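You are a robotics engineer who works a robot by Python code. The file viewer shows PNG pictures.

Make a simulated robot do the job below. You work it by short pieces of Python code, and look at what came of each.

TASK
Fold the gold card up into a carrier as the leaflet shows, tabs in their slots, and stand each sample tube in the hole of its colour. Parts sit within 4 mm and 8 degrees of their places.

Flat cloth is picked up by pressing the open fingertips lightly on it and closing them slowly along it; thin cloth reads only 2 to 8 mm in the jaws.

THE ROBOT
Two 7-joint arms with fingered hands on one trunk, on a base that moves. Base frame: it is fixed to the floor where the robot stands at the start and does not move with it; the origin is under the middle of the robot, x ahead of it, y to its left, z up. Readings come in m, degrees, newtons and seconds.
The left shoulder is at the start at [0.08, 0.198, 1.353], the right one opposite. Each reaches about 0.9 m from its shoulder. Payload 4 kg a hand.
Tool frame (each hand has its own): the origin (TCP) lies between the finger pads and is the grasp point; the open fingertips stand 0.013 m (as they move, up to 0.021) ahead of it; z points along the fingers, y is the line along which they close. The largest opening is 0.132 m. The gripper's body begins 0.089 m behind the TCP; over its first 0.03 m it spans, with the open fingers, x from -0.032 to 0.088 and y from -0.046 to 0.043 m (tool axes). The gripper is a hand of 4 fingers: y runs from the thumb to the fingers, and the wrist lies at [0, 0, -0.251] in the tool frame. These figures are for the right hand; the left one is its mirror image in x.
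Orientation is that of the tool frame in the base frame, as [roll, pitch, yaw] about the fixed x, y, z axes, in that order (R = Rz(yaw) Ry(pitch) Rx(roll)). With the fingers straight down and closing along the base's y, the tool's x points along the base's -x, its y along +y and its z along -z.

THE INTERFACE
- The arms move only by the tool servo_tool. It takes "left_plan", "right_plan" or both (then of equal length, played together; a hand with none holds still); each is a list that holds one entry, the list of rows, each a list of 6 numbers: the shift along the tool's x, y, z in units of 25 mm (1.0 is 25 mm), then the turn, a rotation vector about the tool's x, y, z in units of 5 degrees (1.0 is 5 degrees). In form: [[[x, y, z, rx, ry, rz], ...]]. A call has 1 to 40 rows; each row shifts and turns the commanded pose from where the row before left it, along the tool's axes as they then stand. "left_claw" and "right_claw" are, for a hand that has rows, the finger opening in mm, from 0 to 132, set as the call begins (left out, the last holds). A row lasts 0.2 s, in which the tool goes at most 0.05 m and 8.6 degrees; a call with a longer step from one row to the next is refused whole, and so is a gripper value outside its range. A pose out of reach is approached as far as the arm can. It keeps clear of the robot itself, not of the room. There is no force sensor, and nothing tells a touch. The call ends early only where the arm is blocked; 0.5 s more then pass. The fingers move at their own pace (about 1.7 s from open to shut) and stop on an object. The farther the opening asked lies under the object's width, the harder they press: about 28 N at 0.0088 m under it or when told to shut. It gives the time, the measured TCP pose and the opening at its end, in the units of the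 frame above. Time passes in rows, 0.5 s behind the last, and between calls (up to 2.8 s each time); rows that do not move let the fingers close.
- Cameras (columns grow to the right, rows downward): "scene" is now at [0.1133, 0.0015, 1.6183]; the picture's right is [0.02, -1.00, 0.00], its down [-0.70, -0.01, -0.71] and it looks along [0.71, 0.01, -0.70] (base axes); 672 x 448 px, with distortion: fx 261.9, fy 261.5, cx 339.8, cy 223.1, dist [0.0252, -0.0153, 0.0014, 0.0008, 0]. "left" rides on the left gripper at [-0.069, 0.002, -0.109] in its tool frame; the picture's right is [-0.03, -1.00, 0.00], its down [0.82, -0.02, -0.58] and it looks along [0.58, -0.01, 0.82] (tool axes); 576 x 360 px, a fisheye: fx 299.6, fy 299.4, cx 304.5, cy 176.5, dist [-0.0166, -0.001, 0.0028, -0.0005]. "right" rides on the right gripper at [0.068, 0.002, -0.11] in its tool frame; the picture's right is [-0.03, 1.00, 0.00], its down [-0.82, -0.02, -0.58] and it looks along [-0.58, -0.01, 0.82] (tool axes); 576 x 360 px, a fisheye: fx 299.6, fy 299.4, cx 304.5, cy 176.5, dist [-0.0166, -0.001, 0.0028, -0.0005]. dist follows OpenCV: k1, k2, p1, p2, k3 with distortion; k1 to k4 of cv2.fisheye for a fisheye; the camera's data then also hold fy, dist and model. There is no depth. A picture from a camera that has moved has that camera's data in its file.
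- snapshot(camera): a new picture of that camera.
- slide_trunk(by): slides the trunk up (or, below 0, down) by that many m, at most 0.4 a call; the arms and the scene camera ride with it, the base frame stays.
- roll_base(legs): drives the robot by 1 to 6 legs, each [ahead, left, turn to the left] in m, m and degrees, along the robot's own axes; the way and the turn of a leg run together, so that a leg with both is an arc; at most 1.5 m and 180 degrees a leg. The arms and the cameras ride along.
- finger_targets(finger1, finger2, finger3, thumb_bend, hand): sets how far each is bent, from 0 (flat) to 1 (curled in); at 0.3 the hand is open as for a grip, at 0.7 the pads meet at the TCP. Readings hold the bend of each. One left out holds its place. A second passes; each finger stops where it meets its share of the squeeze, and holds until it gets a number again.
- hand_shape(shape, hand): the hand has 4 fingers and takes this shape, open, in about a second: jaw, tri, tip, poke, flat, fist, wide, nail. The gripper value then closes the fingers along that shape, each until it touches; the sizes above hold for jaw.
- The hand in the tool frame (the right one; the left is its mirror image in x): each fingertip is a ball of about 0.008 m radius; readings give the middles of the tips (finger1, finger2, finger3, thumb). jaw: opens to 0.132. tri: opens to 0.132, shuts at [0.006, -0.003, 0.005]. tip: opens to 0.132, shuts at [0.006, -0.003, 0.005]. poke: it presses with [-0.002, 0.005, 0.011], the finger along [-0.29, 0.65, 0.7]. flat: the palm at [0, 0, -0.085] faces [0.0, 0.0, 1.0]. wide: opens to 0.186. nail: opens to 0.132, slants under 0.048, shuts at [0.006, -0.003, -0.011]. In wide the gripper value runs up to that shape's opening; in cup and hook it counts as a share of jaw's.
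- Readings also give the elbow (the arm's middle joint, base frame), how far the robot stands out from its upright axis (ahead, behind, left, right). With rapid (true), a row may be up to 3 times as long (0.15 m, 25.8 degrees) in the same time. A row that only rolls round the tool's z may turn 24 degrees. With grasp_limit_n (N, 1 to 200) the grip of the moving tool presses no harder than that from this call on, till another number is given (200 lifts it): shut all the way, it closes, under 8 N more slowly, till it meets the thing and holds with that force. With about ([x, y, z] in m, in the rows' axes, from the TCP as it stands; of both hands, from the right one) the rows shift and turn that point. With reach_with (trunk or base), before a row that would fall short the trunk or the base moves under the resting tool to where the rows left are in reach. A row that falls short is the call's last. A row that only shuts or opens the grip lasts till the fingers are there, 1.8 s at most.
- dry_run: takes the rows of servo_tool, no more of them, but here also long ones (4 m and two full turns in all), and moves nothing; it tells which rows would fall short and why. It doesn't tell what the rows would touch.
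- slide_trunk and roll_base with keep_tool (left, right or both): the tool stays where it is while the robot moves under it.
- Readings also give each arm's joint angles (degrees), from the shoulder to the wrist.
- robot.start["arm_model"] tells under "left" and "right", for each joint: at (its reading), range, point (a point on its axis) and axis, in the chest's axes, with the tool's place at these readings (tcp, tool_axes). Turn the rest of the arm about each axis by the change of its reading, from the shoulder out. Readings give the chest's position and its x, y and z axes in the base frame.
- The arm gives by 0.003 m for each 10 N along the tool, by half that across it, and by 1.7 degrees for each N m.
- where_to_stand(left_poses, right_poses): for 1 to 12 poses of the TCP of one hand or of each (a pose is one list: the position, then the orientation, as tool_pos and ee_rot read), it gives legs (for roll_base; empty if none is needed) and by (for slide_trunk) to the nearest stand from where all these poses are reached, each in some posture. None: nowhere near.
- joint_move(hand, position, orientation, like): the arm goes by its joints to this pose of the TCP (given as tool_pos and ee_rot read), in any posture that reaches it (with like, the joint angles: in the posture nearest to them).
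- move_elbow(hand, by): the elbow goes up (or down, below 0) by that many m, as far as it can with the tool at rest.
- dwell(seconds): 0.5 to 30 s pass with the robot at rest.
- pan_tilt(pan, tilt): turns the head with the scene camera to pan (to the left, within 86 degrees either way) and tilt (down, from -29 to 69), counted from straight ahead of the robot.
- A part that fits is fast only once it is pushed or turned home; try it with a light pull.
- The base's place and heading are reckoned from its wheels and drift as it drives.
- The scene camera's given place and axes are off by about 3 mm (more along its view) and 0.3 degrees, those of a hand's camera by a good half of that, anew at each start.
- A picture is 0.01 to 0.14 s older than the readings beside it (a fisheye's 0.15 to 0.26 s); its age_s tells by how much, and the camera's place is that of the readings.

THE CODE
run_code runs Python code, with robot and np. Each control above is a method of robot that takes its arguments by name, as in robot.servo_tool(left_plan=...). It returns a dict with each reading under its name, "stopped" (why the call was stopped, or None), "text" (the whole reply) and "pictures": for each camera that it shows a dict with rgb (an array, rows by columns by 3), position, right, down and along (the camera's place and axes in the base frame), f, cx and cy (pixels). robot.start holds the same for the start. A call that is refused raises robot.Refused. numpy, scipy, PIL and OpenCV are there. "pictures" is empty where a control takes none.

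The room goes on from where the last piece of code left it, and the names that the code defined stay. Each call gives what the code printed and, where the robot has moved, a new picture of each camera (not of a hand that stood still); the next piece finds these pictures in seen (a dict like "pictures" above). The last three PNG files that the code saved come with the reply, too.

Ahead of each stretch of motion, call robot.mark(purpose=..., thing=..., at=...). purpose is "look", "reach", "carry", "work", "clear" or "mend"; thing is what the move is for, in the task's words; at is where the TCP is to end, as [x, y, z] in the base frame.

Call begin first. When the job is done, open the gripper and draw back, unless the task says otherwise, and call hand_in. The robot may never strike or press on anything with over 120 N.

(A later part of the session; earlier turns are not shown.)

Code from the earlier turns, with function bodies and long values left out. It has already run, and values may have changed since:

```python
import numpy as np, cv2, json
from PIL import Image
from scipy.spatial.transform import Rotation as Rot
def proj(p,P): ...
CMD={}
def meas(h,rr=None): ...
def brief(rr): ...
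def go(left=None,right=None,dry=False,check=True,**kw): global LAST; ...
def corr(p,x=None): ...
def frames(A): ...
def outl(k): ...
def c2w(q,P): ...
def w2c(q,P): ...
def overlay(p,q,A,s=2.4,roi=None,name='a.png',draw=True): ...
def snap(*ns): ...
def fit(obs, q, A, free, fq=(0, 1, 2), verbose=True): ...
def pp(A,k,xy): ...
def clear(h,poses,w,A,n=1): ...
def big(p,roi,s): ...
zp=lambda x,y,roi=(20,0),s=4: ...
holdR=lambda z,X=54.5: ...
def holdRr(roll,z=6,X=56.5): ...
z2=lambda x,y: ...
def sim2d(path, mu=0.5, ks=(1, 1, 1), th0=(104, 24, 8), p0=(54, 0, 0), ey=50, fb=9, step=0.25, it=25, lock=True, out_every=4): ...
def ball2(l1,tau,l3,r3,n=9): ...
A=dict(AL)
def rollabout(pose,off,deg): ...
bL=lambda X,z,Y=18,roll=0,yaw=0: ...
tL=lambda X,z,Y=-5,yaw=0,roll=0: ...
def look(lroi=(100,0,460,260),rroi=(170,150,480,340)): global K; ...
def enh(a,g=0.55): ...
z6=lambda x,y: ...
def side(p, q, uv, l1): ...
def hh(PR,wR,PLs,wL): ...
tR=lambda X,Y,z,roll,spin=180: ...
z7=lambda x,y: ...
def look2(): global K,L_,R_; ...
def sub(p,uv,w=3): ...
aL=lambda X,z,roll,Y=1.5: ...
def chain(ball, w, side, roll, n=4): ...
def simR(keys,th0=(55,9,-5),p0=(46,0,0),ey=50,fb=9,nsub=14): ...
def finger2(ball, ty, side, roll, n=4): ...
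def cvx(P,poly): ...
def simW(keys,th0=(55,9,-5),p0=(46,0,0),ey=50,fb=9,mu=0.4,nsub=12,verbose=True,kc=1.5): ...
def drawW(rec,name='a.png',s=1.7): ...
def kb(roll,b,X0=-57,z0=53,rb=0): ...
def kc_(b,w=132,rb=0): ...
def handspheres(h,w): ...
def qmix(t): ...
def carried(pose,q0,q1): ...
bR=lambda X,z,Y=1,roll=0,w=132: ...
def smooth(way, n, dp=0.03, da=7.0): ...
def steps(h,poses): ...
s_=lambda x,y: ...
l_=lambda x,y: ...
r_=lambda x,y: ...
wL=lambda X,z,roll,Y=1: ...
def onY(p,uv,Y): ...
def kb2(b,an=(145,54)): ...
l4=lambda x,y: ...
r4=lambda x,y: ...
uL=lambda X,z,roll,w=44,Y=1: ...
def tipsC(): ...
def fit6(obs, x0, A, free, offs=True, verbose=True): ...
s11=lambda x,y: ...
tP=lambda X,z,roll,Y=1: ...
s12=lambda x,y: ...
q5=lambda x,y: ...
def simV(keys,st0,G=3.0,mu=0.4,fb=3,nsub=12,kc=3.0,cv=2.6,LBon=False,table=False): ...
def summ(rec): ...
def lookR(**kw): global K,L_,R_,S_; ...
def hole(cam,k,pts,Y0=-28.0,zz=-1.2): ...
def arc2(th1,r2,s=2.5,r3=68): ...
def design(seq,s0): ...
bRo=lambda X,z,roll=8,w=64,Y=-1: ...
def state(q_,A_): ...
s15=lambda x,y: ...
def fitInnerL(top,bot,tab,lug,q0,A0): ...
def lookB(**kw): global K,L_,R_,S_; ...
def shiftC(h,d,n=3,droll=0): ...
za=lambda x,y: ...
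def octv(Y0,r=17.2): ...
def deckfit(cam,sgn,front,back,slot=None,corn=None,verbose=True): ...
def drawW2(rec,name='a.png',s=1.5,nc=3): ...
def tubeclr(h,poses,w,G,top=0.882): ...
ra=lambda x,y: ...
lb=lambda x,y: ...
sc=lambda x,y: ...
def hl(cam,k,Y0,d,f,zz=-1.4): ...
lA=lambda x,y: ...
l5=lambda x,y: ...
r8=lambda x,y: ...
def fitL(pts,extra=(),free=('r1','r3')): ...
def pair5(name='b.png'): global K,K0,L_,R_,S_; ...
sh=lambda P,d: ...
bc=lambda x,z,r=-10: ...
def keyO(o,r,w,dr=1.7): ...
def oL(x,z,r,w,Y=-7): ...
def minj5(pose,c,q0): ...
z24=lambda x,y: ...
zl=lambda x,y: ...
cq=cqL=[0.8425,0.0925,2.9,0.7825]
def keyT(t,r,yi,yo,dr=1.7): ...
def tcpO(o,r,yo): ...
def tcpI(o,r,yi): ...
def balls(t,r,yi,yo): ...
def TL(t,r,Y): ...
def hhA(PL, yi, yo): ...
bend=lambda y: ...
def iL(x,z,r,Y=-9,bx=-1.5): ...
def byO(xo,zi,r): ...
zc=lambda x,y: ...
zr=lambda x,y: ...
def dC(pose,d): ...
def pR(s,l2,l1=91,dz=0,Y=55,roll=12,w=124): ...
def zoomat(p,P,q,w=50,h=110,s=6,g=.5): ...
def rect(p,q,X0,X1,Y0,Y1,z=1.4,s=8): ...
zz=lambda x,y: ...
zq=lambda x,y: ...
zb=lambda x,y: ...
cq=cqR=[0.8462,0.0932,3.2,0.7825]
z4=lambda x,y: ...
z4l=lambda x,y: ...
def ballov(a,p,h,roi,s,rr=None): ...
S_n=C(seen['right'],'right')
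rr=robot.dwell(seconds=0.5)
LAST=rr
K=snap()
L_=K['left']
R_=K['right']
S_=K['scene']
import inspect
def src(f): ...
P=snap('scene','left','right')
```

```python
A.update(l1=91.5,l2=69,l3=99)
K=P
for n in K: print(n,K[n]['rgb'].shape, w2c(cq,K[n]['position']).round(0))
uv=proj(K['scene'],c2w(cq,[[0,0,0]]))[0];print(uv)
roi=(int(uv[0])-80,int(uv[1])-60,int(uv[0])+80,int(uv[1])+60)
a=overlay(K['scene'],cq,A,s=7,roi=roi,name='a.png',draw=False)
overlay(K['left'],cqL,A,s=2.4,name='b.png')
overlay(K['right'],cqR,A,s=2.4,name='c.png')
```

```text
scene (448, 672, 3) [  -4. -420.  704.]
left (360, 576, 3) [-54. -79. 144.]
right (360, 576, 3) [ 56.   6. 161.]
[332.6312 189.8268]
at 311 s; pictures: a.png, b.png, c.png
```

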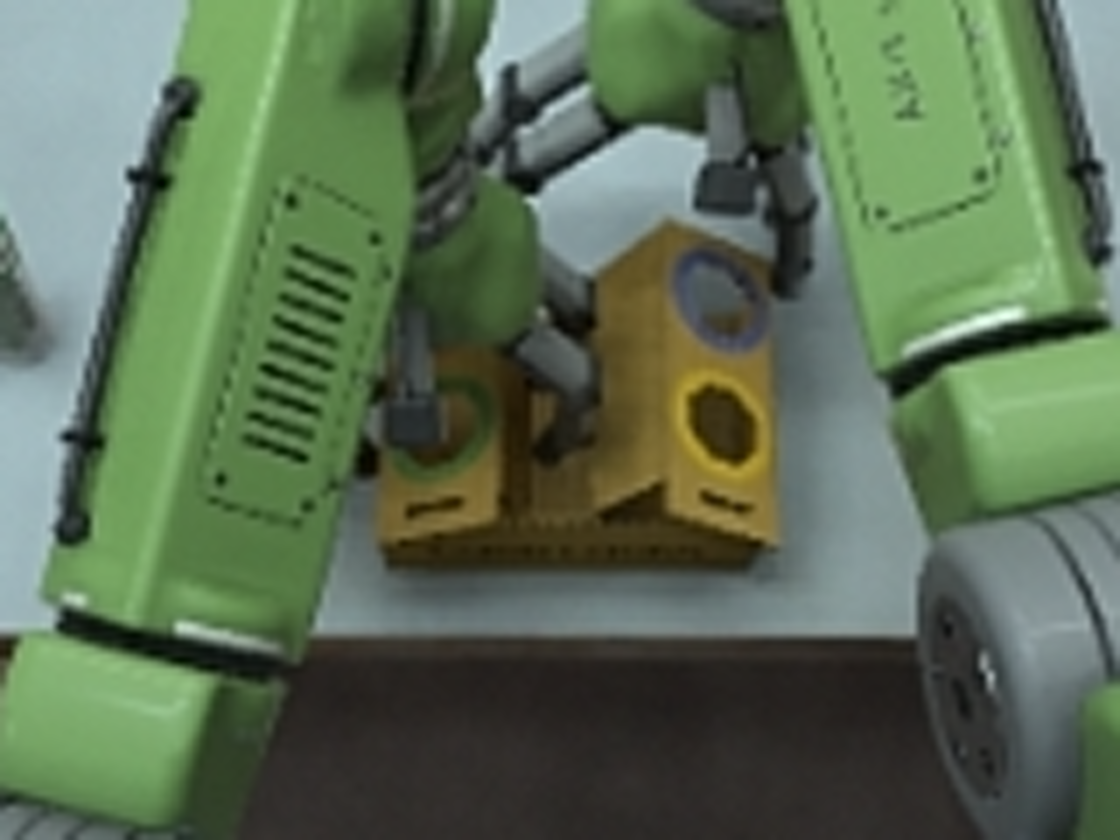

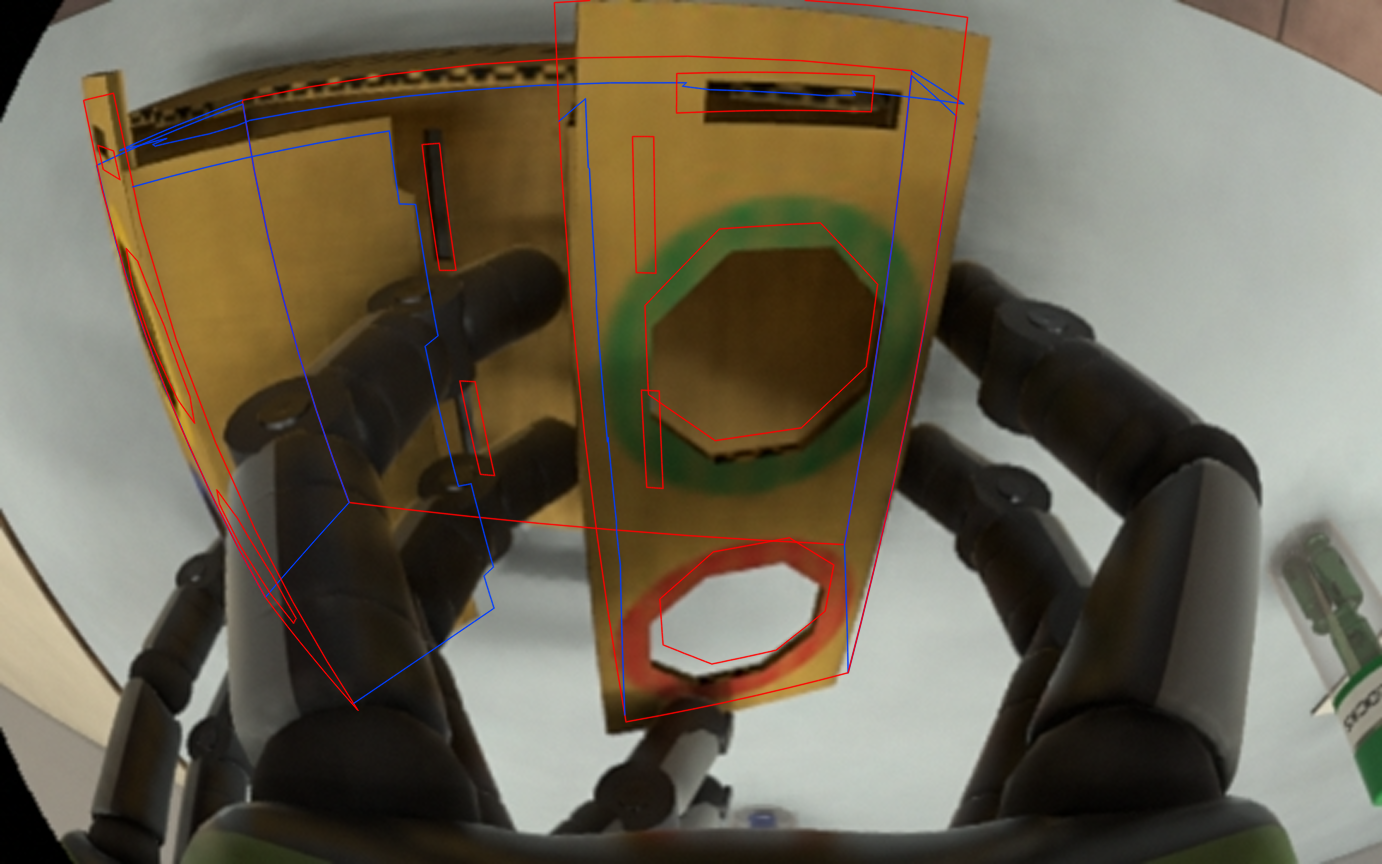

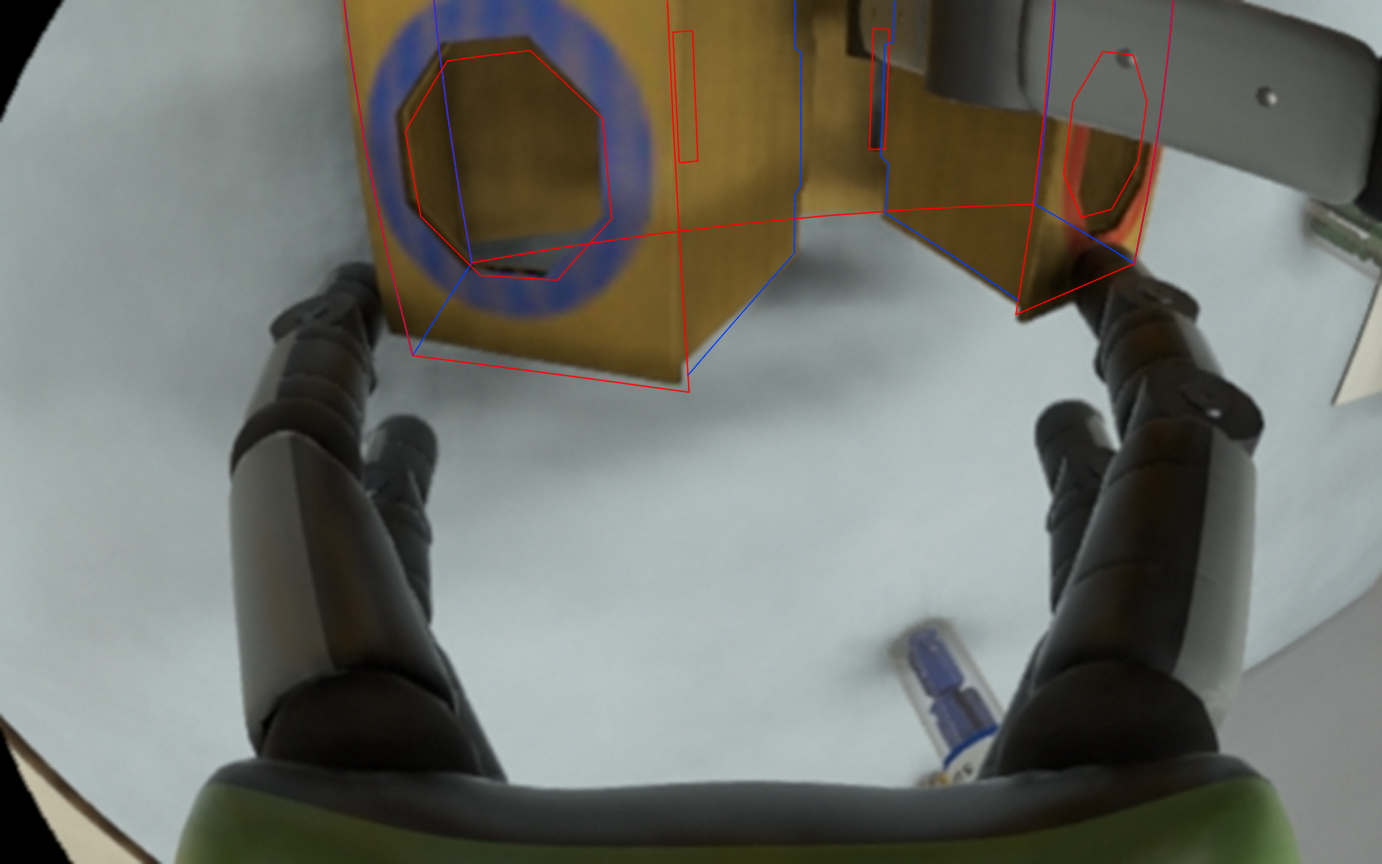

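```python
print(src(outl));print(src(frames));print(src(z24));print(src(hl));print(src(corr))
for k in ('base','l2','l3','r2','r3','e'):
    print(k,[np.round(L,1).tolist() for L in outl(k)][:1])
Image.fromarray(enh(big(K['left'],(150,0,450,190),4.6))).save('a.png')
Image.fromarray(enh(big(K['right'],(270,0,520,160),5.5))).save('b.png')
```

```text
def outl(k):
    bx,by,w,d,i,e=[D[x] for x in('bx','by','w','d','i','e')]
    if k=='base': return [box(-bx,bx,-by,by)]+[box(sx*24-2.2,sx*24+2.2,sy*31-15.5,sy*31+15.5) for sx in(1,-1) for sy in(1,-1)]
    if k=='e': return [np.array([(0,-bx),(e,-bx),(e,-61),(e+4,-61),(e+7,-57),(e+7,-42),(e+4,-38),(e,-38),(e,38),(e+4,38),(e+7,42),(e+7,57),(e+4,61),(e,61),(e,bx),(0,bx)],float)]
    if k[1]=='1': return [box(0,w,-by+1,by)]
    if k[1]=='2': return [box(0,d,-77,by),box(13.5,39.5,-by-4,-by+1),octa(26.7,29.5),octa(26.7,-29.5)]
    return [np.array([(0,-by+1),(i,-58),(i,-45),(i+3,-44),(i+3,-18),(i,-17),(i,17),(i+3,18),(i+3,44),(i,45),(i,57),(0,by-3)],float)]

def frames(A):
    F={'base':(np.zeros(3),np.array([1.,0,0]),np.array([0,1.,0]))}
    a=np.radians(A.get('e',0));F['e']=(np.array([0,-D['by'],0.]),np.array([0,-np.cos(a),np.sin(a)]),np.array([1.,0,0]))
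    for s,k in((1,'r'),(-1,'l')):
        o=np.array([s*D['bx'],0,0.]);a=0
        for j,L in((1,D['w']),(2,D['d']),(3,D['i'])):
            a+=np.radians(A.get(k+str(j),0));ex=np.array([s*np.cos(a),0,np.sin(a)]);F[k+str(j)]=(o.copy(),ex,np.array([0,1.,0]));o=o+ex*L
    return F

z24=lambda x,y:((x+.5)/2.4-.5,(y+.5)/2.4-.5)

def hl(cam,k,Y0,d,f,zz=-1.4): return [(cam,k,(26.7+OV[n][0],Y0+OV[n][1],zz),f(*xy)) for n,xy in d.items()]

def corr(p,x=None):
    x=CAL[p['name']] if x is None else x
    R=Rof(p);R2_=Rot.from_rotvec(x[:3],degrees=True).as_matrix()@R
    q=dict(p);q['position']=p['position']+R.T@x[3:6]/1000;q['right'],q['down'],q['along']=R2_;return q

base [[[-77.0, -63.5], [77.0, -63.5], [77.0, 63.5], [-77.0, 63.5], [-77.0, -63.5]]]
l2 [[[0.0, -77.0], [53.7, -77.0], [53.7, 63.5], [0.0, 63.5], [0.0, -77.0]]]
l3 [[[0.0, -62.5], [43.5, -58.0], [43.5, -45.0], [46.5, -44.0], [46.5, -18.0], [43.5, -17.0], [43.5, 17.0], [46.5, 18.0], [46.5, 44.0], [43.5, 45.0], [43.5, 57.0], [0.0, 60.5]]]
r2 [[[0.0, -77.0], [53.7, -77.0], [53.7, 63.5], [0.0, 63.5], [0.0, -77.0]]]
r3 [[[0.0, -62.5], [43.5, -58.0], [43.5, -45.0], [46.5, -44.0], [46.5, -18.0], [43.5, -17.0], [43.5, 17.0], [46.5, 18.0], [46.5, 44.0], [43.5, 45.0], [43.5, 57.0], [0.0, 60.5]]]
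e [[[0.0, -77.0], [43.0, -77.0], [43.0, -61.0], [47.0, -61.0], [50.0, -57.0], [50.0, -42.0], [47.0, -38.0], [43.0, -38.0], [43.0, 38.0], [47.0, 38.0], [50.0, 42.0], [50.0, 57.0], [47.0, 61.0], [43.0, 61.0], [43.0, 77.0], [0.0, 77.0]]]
at 311 s; pictures: a.png, b.png
```

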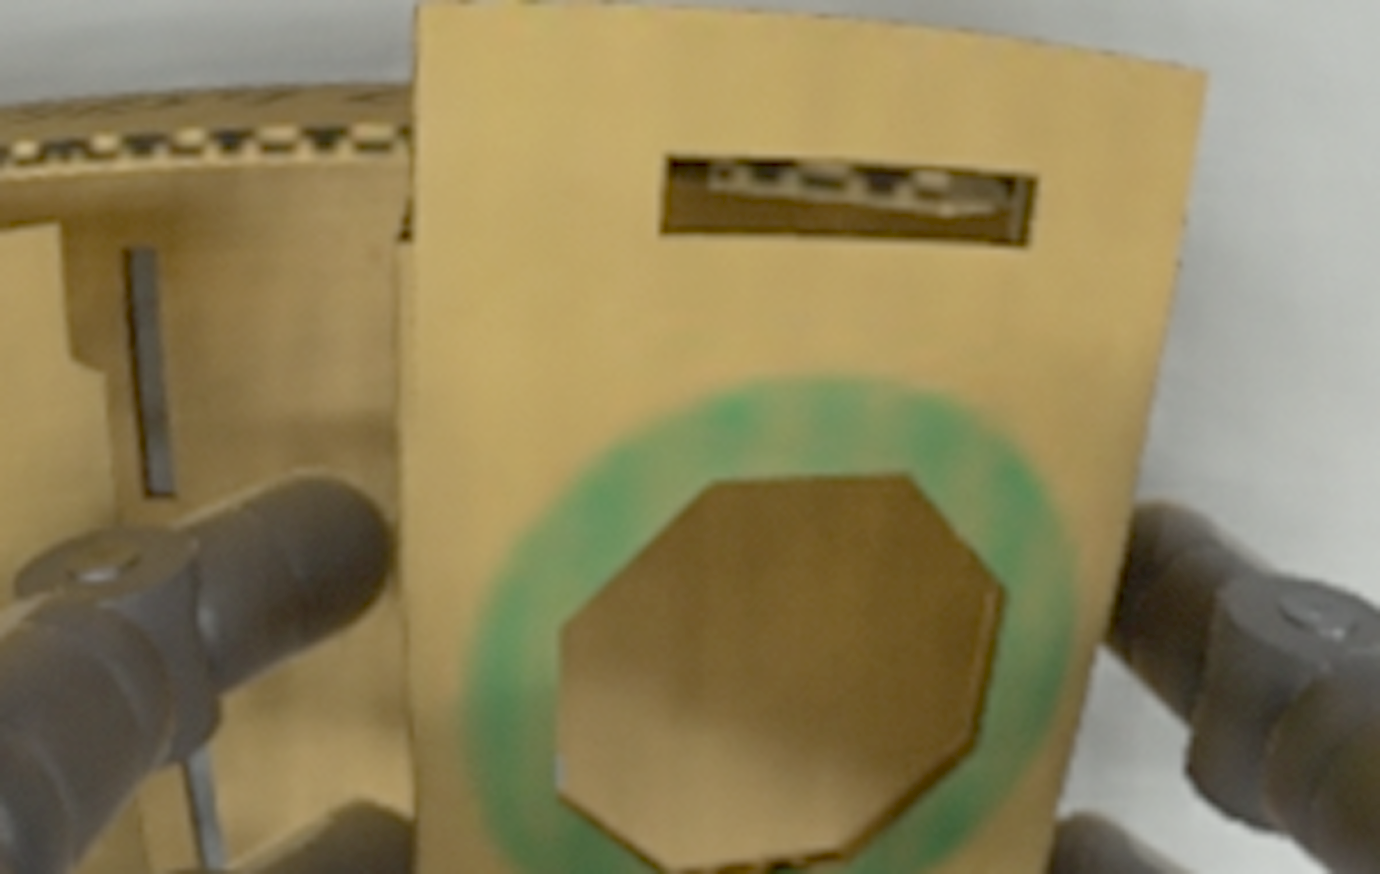

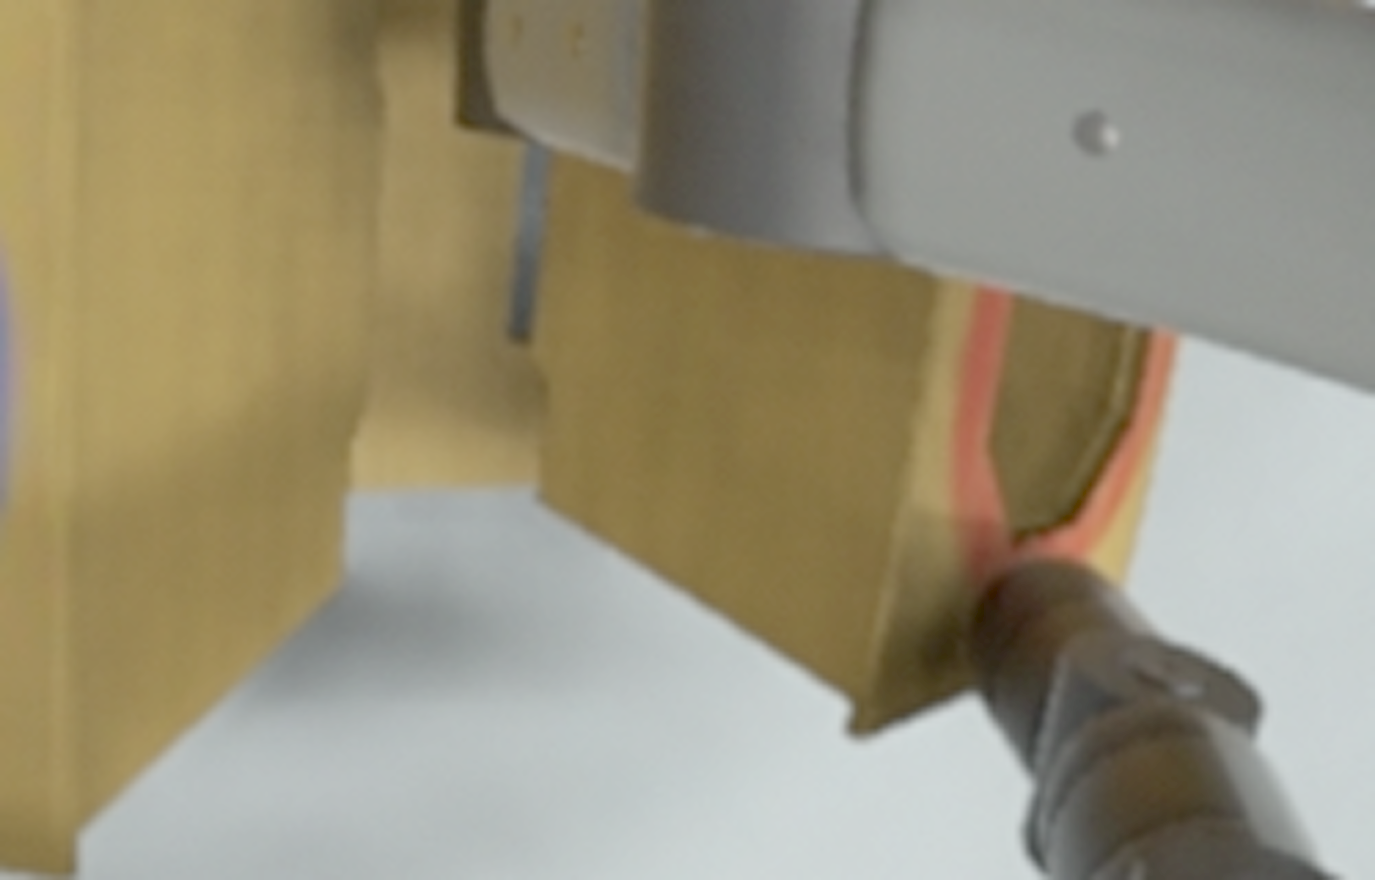

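```python
fa=lambda x,y:((x+.5)/4.6-.5+150,(y+.5)/4.6-.5)
fb=lambda x,y:((x+.5)/5.5-.5+270,(y+.5)/5.5-.5)
Lc,Rc=K['left'],K['right']
obsL=[(Lc,'l2',(53.7,-77,-1.2),fa(419,3)),(Lc,'l2',(0,-77,-1.2),fa(1208,72)),(Lc,'l2',(53.7,63.5,-1.2),z24(607,733)),(Lc,'l2',(0,63.5,-1.2),z24(836,685)),
(Lc,'l2',(39.5,-67.5,-1.2),fa(666,156)),(Lc,'l2',(13.5,-67.5,-1.2),fa(1039,177)),(Lc,'l2',(13.5,-62.5,-1.2),fa(1029,246)),(Lc,'l2',(39.5,-62.5,-1.2),fa(660,233)),
(Lc,'base',(26.2,-46.5,1.2),fa(122,248)),(Lc,'base',(21.8,-46.5,1.2),fa(155,248)),(Lc,'base',(26.2,-15.5,1.2),fa(146,497)),(Lc,'base',(21.8,-15.5,1.2),fa(176,495)),
(Lc,'r3',(43.5,-58,-1.2),fa(60,223)),(Lc,'r3',(43.5,-45,-1.2),fa(72,358)),(Lc,'r3',(46.5,-44,-1.2),fa(105,373)),
(Lc,'r2',(0,-77,-1.2),z24(83,76)),(Lc,'r2',(53.7,-77,-1.2),z24(120,70))]
qL,AL=fit(obsL,cqL,A,['l1','l2','r1','r2','r3'])
obsR=[(Rc,'r2',(0,63.5,-1.2),z24(390,333)),(Rc,'r2',(53.7,63.5,-1.2),z24(680,383)),(Rc,'l2',(53.7,63.5,-1.2),fb(862,738)),(Rc,'l3',(43.5,57,-1.2),fb(538,497)),(Rc,'l3',(43.5,45,-1.2),fb(548,380)),
(Rc,'base',(-21.8,46.5,1.2),fb(507,341)),(Rc,'base',(77,63.5,1.2),z24(470,243)),(Rc,'r3',(43.5,57,-1.2),fb(343,577)),(Rc,'r3',(43.5,45,-1.2),fb(352,445)),(Rc,'r3',(46.5,44,-1.2),fb(368,405)),(Rc,'l2',(0,63.5,-1.2),z24(1140,262))][:-1]
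q0=list(cqR);q0[2]+=qL[2]-cqL[2]
qR,AR=fit(obsR,q0,AL,['l2','l3','r1','r2','r3'],fq=(0,1))
overlay(Lc,qL,{**AL,'l3':AR['l3']},name='a.png');overlay(Rc,qR,AR,name='b.png');
```

```text
[0.8434 0.0911 0.2083 0.7825] {'e': 89.0, 'r1': 79.5, 'r2': 69.3, 'r3': 88.1, 'l1': 90.9, 'l2': 66.8, 'l3': 99.0} res [[2.7, -0.4], [1.0, -0.1], [2.9, 0.0], [-0.8, -1.8], [-0.5, 0.0], [-0.7, -0.0], [-0.8, 0.0], [-0.3, 0.3], [-0.0, 2.0], [0.2, 1.8], [-0.3, 1.1], [0.1, 1.8], [0.4, -0.3], [0.4, 0.3], [-0.5, -2.6], [-0.1, -0.9], [-0.9, -0.6]]
[0.844  0.0923 0.5083 0.7825] {'e': 89.0, 'r1': 78.1, 'r2': 69.8, 'r3': 80.9, 'l1': 90.9, 'l2': 68.1, 'l3': 99.2} res [[3.0, 0.9], [-1.2, -0.1], [0.4, -0.2], [-0.2, -0.6], [0.1, -0.4], [0.9, 0.9], [-2.0, 1.5], [0.3, -1.0], [0.2, -1.9], [-0.3, 1.9]]
at 311 s; pictures: a.png, b.png
```

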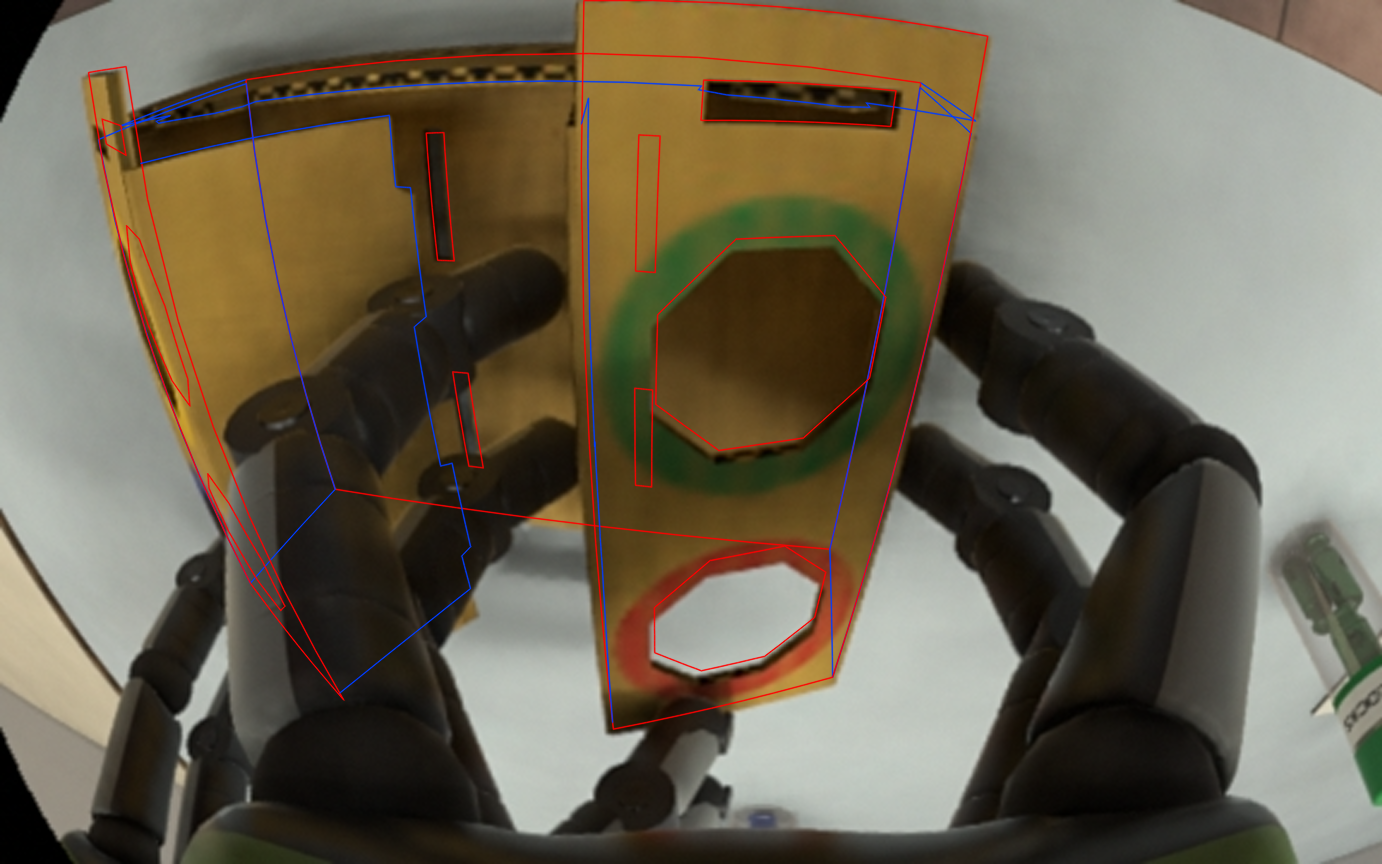

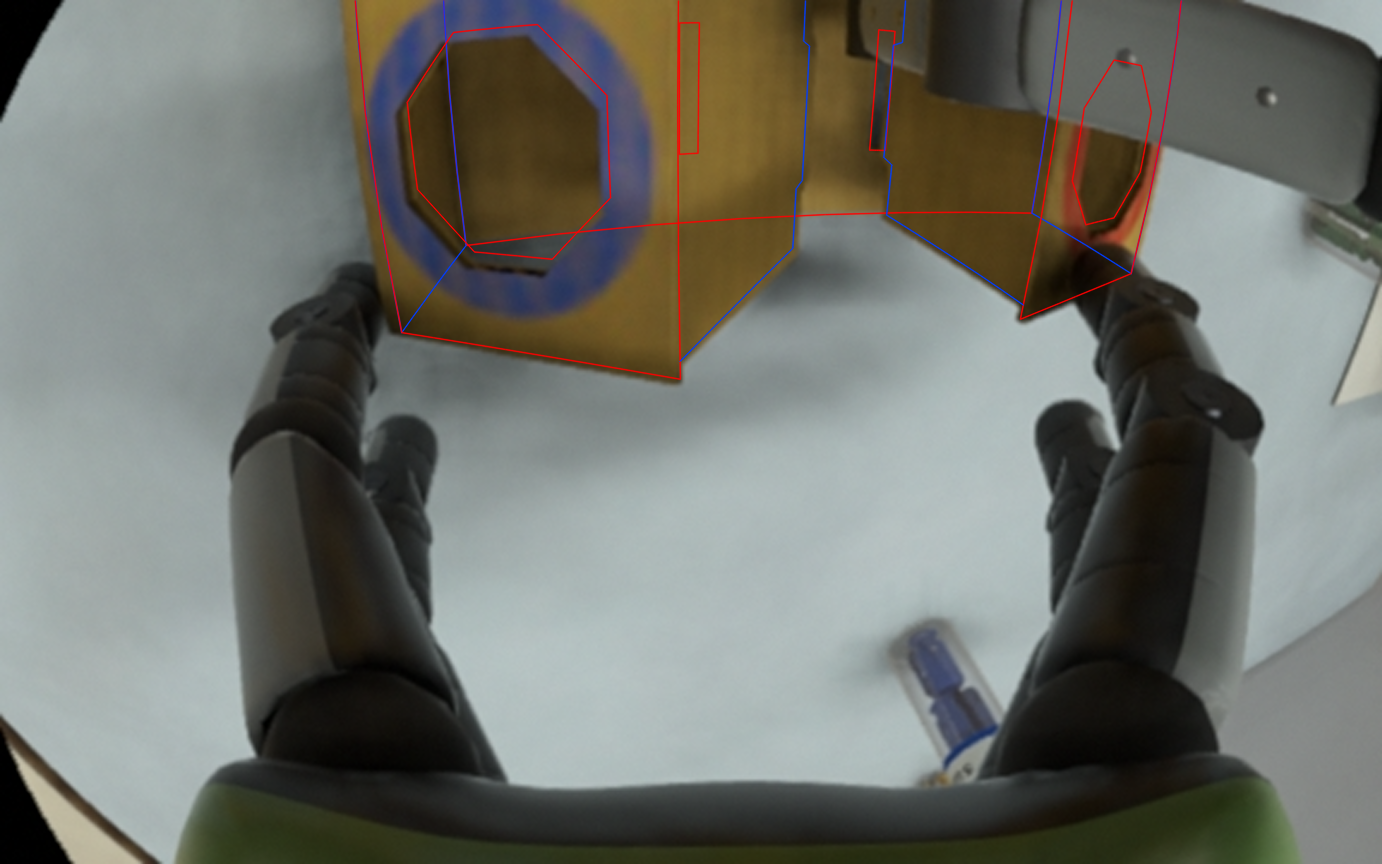

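```python
cqL=[0.8434,0.0911,0.3,0.7825];cqR=[0.8445,0.0923,0.5,0.7825]
A.update(l1=91,l2=67.5,l3=99,r1=78.5,r2=70,r3=82)
def tips(h,q=None,rr=None):
    rr=rr or LAST;T,R=meas(h,rr);return w2c(q or (cqL if h=='left' else cqR),T+np.array(rr[h+'_fingertips'])@R.T)
def loc(P,k,A):
    o,ex,ey=frames(A)[k];n=np.cross(ex,ey)*(-1 if k[0]=='l' else 1);d=np.atleast_2d(P)-o
    return np.c_[d@ex,d@ey,-d@n]
tl,tr=tips('left'),tips('right')
print(tl.round(1),tr.round(1))
print('left in l3',loc(tl[:2],'l3',A).round(1),'l1',loc(tl[2:],'l1',A).round(1))
print('right in l2',loc(tr[:1],'l2',A).round(1),'r1',loc(tr[2:],'r1',A).round(1))
for k,xy in (('l3',(0,0)),('l3',(46.5,0)),('r3',(0,0)),('r3',(46.5,0))): print(k,xy,pp(A,k,xy).round(1))
print({k:v for k,v in LAST.items() if 'bend' in k or 'finger' in k and 'tips' not in k})
print(LAST['text'])
for h in('left','right'): print(h,w2c(cqL if h=='left' else cqR,CMD[h][0]).round(1),w2c(cqL if h=='left' else cqR,meas(h)[0]).round(1))
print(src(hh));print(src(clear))
```

```text
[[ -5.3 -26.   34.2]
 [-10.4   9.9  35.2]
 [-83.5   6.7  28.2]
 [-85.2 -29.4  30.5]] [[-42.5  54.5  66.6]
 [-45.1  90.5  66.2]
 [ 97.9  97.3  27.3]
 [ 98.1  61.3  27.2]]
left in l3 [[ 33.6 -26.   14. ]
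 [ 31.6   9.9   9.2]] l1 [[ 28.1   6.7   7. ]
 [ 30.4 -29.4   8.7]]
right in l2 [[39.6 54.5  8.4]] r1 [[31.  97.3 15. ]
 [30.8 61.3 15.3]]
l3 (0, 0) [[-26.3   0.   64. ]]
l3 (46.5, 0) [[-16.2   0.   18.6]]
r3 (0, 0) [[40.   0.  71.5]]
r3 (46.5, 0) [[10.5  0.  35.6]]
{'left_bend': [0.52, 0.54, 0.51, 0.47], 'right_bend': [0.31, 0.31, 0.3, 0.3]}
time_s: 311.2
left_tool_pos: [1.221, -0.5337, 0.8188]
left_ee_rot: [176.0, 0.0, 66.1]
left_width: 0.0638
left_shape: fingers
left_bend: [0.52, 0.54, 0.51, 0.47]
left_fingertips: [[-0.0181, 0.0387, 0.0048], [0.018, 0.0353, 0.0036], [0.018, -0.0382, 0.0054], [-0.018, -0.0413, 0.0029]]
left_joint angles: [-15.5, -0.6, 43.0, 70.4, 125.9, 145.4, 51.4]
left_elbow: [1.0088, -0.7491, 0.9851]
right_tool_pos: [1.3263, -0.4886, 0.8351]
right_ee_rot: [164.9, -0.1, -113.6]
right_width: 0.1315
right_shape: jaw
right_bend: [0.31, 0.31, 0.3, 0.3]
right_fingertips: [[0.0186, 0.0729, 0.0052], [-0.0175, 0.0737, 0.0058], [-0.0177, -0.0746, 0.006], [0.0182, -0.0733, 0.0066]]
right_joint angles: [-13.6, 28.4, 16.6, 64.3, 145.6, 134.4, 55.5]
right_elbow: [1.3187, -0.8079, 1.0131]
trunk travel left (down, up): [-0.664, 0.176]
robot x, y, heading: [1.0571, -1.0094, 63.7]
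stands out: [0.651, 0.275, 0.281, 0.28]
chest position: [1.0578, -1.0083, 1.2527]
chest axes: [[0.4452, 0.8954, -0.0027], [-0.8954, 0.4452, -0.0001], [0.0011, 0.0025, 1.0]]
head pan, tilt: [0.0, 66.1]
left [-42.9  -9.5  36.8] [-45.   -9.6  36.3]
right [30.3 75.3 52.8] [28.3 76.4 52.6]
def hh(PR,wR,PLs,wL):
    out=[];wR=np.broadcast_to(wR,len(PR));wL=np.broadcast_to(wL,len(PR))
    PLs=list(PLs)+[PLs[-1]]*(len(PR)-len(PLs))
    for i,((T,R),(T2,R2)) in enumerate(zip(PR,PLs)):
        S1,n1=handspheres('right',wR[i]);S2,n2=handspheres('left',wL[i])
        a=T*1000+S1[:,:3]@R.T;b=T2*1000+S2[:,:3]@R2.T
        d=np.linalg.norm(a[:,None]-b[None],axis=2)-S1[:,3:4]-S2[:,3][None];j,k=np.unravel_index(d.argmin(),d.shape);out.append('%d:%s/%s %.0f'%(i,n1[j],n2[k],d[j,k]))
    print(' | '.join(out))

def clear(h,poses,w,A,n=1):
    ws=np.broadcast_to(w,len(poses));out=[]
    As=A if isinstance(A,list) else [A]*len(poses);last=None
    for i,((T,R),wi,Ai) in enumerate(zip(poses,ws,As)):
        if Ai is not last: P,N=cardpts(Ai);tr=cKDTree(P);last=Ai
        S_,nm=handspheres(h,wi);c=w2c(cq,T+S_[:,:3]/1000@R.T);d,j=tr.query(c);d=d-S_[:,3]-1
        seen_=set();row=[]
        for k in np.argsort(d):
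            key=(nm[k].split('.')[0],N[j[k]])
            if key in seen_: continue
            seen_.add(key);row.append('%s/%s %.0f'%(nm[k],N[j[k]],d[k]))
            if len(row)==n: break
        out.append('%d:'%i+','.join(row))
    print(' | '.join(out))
at 311 s; pictures: none, as the robot has not moved
```

```python
cq=cqR
def ballD(side,s,l1,l2,off=8):
    a1,a=np.radians(l1),np.radians(l1+l2);b=np.array([77+44.3*np.cos(a1),44.3*np.sin(a1)])+s*np.array([np.cos(a),np.sin(a)])+off*np.array([np.sin(a),-np.cos(a)])
    return np.array([side*b[0],b[1]])
t0=tips('right')[0]
PR=[]
for l2 in (70.5,75,79.5,82):
    b=ballD(-1,39.6,91,l2);PR.append(dC(CMD['right'],(b[0]-t0[0],0,b[1]-t0[2])))
steps('right',PR);clear('right',PR,130,dict(A,l2=82),n=3)
robot.mark(purpose='work',thing='left deck: lug slot over the end wall tab',at=PR[-1][0].tolist())
go(right=PR)
print(tips('left').round(1),tips('right').round(1))
```

```text
right mm [3, 3, 3, 2] deg [0.0, 0.0, 0.0, 0.0]
0:th.3/r1 6,f1.0/l2 7,th.4/r2 8 | 1:f1.0/l2 4,th.3/r1 7,th.5/r2 11 | 2:f1.0/l2 1,th.4/r1 9,th.5/r2 11 | 3:f1.0/l2 -1,th.4/r1 9,th.6/r2 15
t 312.5 stopped None
  left pos [ 1.221  -0.5338  0.8188] err mm [-2.   0.8 -0.5] deg [-0.1  0.1 -0.1] w 0.0635 q [-15.5, -0.6, 43.0, 70.4, 125.9, 145.4, 51.5]
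  right pos [ 1.3309 -0.4898  0.8256] err mm [-0.9  2.7 -0.1] deg [-0.   0.4  0. ] w 0.1317 q [-13.1, 28.3, 15.6, 64.1, 147.0, 132.5, 56.0]
NOTE ["right joints allow a turn about the tool's z of: [110.0, -230.0]"]
[[ -5.3 -26.1  34.2]
 [ -7.2  10.3  34.5]
 [-83.5   6.6  28.3]
 [-84.1 -29.2  31.1]] [[-39.   56.1  58.2]
 [-40.4  91.4  57. ]
 [102.4  98.3  17.4]
 [102.1  62.1  17.7]]
at 313 s; pictures: scene, right
```

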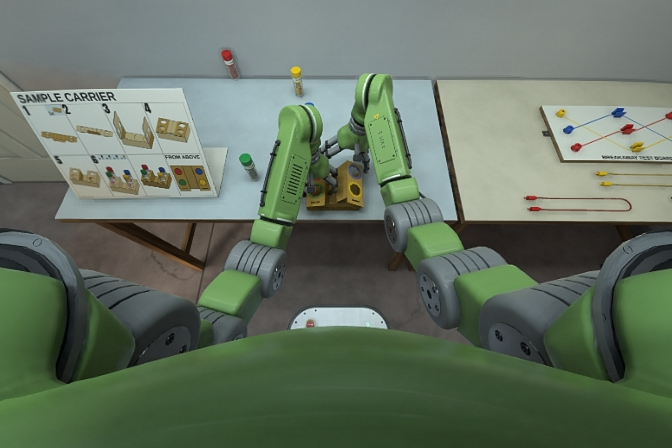

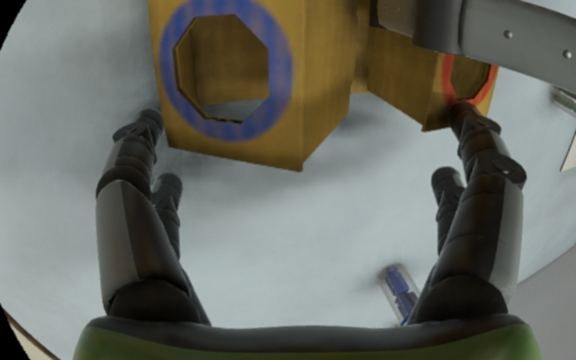

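```python
K=snap('left','right')
A.update(l2=80,l3=85)
overlay(K['left'],cqL,A,name='a.png');overlay(K['right'],cqR,A,name='b.png')
Image.fromarray(enh(big(K['left'],(150,0,450,190),4.6))).save('c.png')
```

```text
at 313 s; pictures: a.png, b.png, c.png
```

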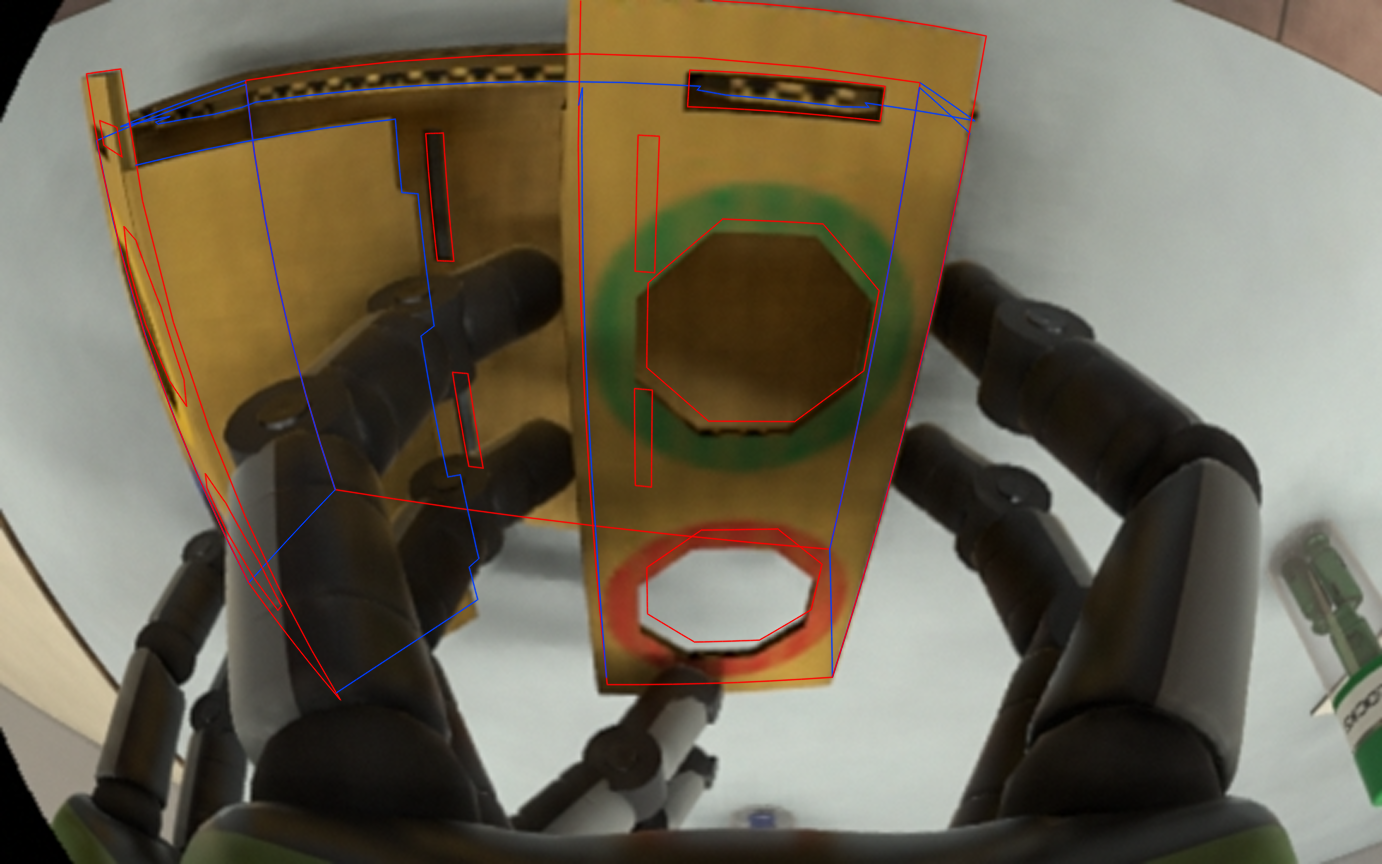

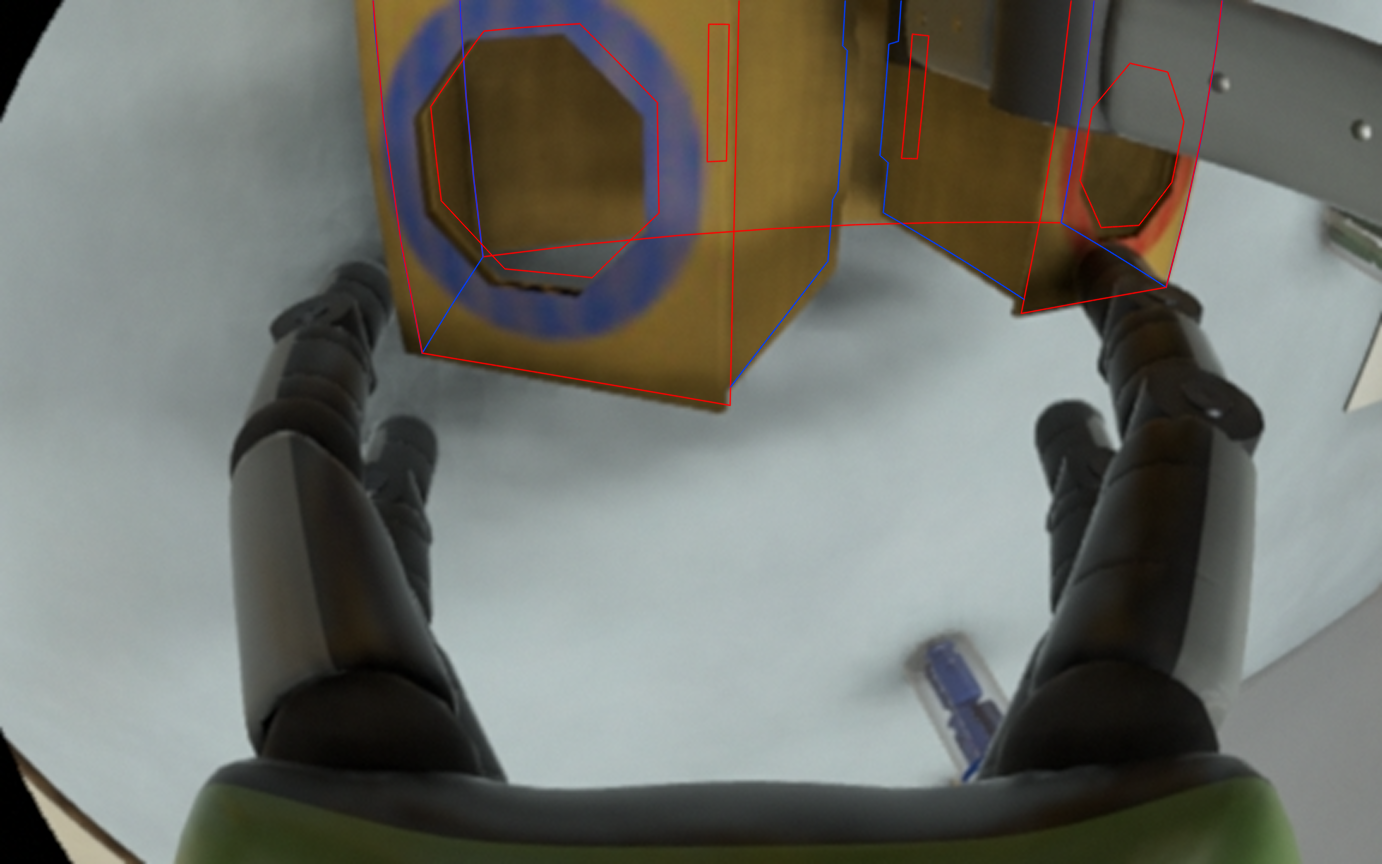

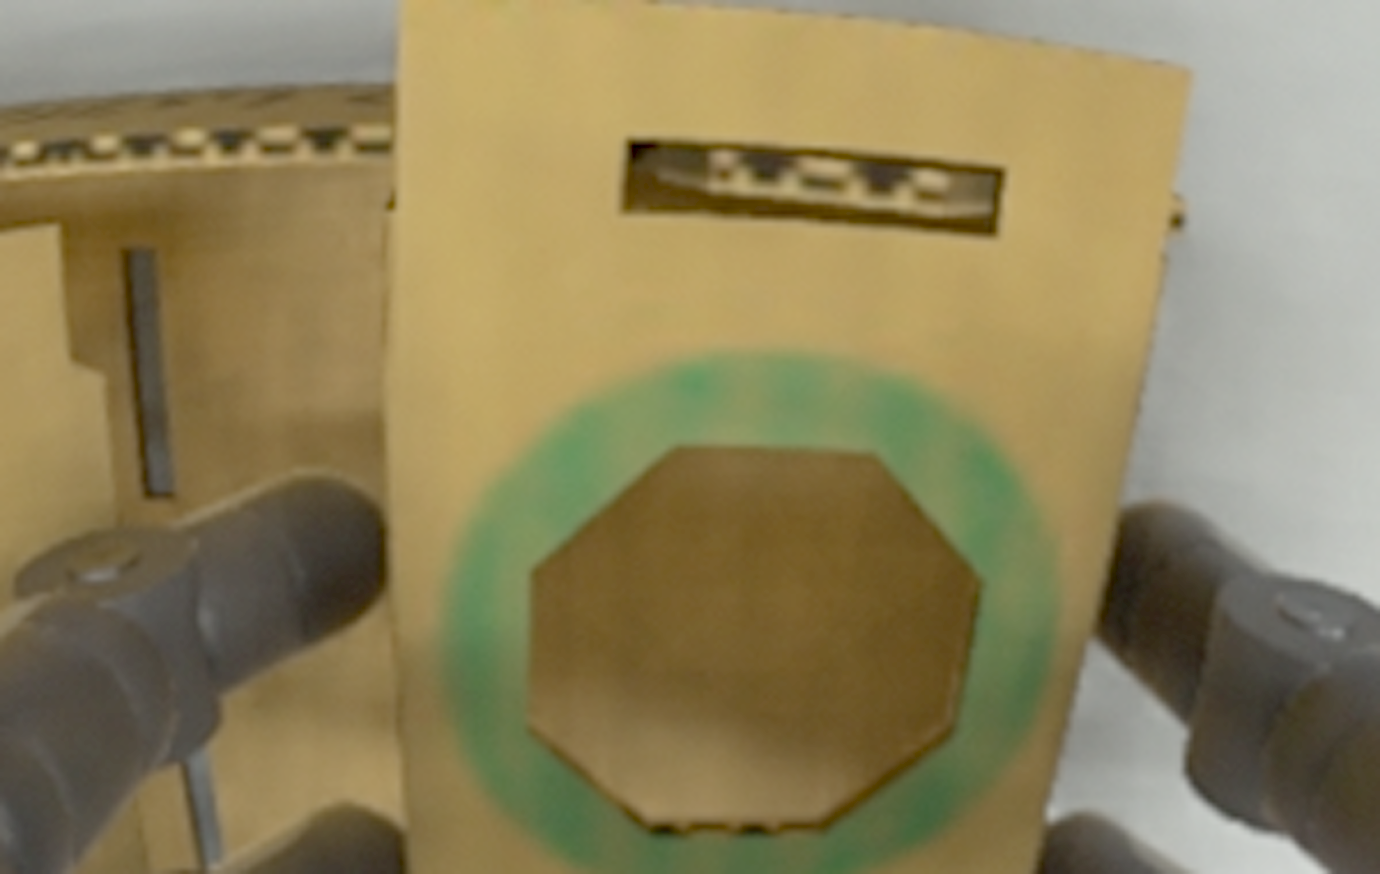

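```python
def turnC(pose,P,deg,q=None):
    T,R=pose;c=c2w(q or cq,P)[0];Q=Rot.from_euler('z',deg,degrees=True).as_matrix();return (c+Q@(T-c),Q@R)
cq=cqL
tl=tips('left');mid=tl[:2].mean(0)
PL=[]
for t,dx,dz in ((.25,-1,-3),(.55,-3.5,-7),(.85,-6.5,-10),(1,-8,-11)):
    PL.append(dC(turnC(CMD['left'],mid,-2.6*t),(dx,0,dz)))
clear('left',PL,64,dict(A,l2=82,l3=92),n=4)
cq=cqR
PR=[dC(CMD['right'],(0.3*t,0,-2*t)) for t in(.4,.8,1,1)]
hh(PR,130,PL,64)
robot.mark(purpose='work',thing='left inner wall: tabs over the base slots',at=PL[-1][0].tolist())
go(left=PL,right=PR)
print(tips('left').round(1),tips('right').round(1))
K=snap('left','right')
A.update(l2=83,l3=94)
overlay(K['left'],cqL,A,name='a.png');overlay(K['right'],cqR,A,name='b.png')
Image.fromarray(enh(big(K['right'],(300,0,520,150),6))).save('c.png')
```

```text
0:th.0/l1 -3,f3.0/l1 -1,th.4/l2 3,f1.1/r3 3 | 1:th.0/l1 0,f3.0/l1 1,f1.2/r3 5,f2.0/l3 5 | 2:f2.0/l3 2,f1.0/l3 3,th.0/l1 3,f3.0/l1 3 | 3:f2.0/l3 1,f1.0/l3 1,f3.0/l1 5,th.0/l1 5
0:f1.7/f2.10 25 | 1:f1.7/f2.10 25 | 2:f1.6/f2.10 25 | 3:f1.6/f2.10 25
t 313.9 stopped None
  left pos [ 1.2166 -0.5296  0.8079] err mm [ 0.1 -0.1 -0.4] deg [-0.1 -0.2 -0.1] w 0.063 q [-14.3, -0.3, 41.4, 70.4, 128.2, 142.8, 49.6]
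  right pos [ 1.331  -0.4914  0.8234] err mm [-1.   1.2 -0.3] deg [-0.   0.2  0. ] w 0.1317 q [-13.1, 28.2, 15.5, 64.2, 147.1, 132.0, 56.2]
NOTE ["left joints allow a turn about the tool's z of: [240.0, -130.0]", "right joints allow a turn about the tool's z of: [110.0, -230.0]"]
[[-11.9 -26.1  23.4]
 [-13.2   9.3  23.3]
 [-88.5  10.2  17.2]
 [-90.8 -25.5  20. ]] [[-36.3  54.6  54.1]
 [-39.6  90.   54.6]
 [103.2  97.   15.5]
 [102.9  60.8  15.7]]
at 314 s; pictures: scene, left, a.png, b.png, c.png
```

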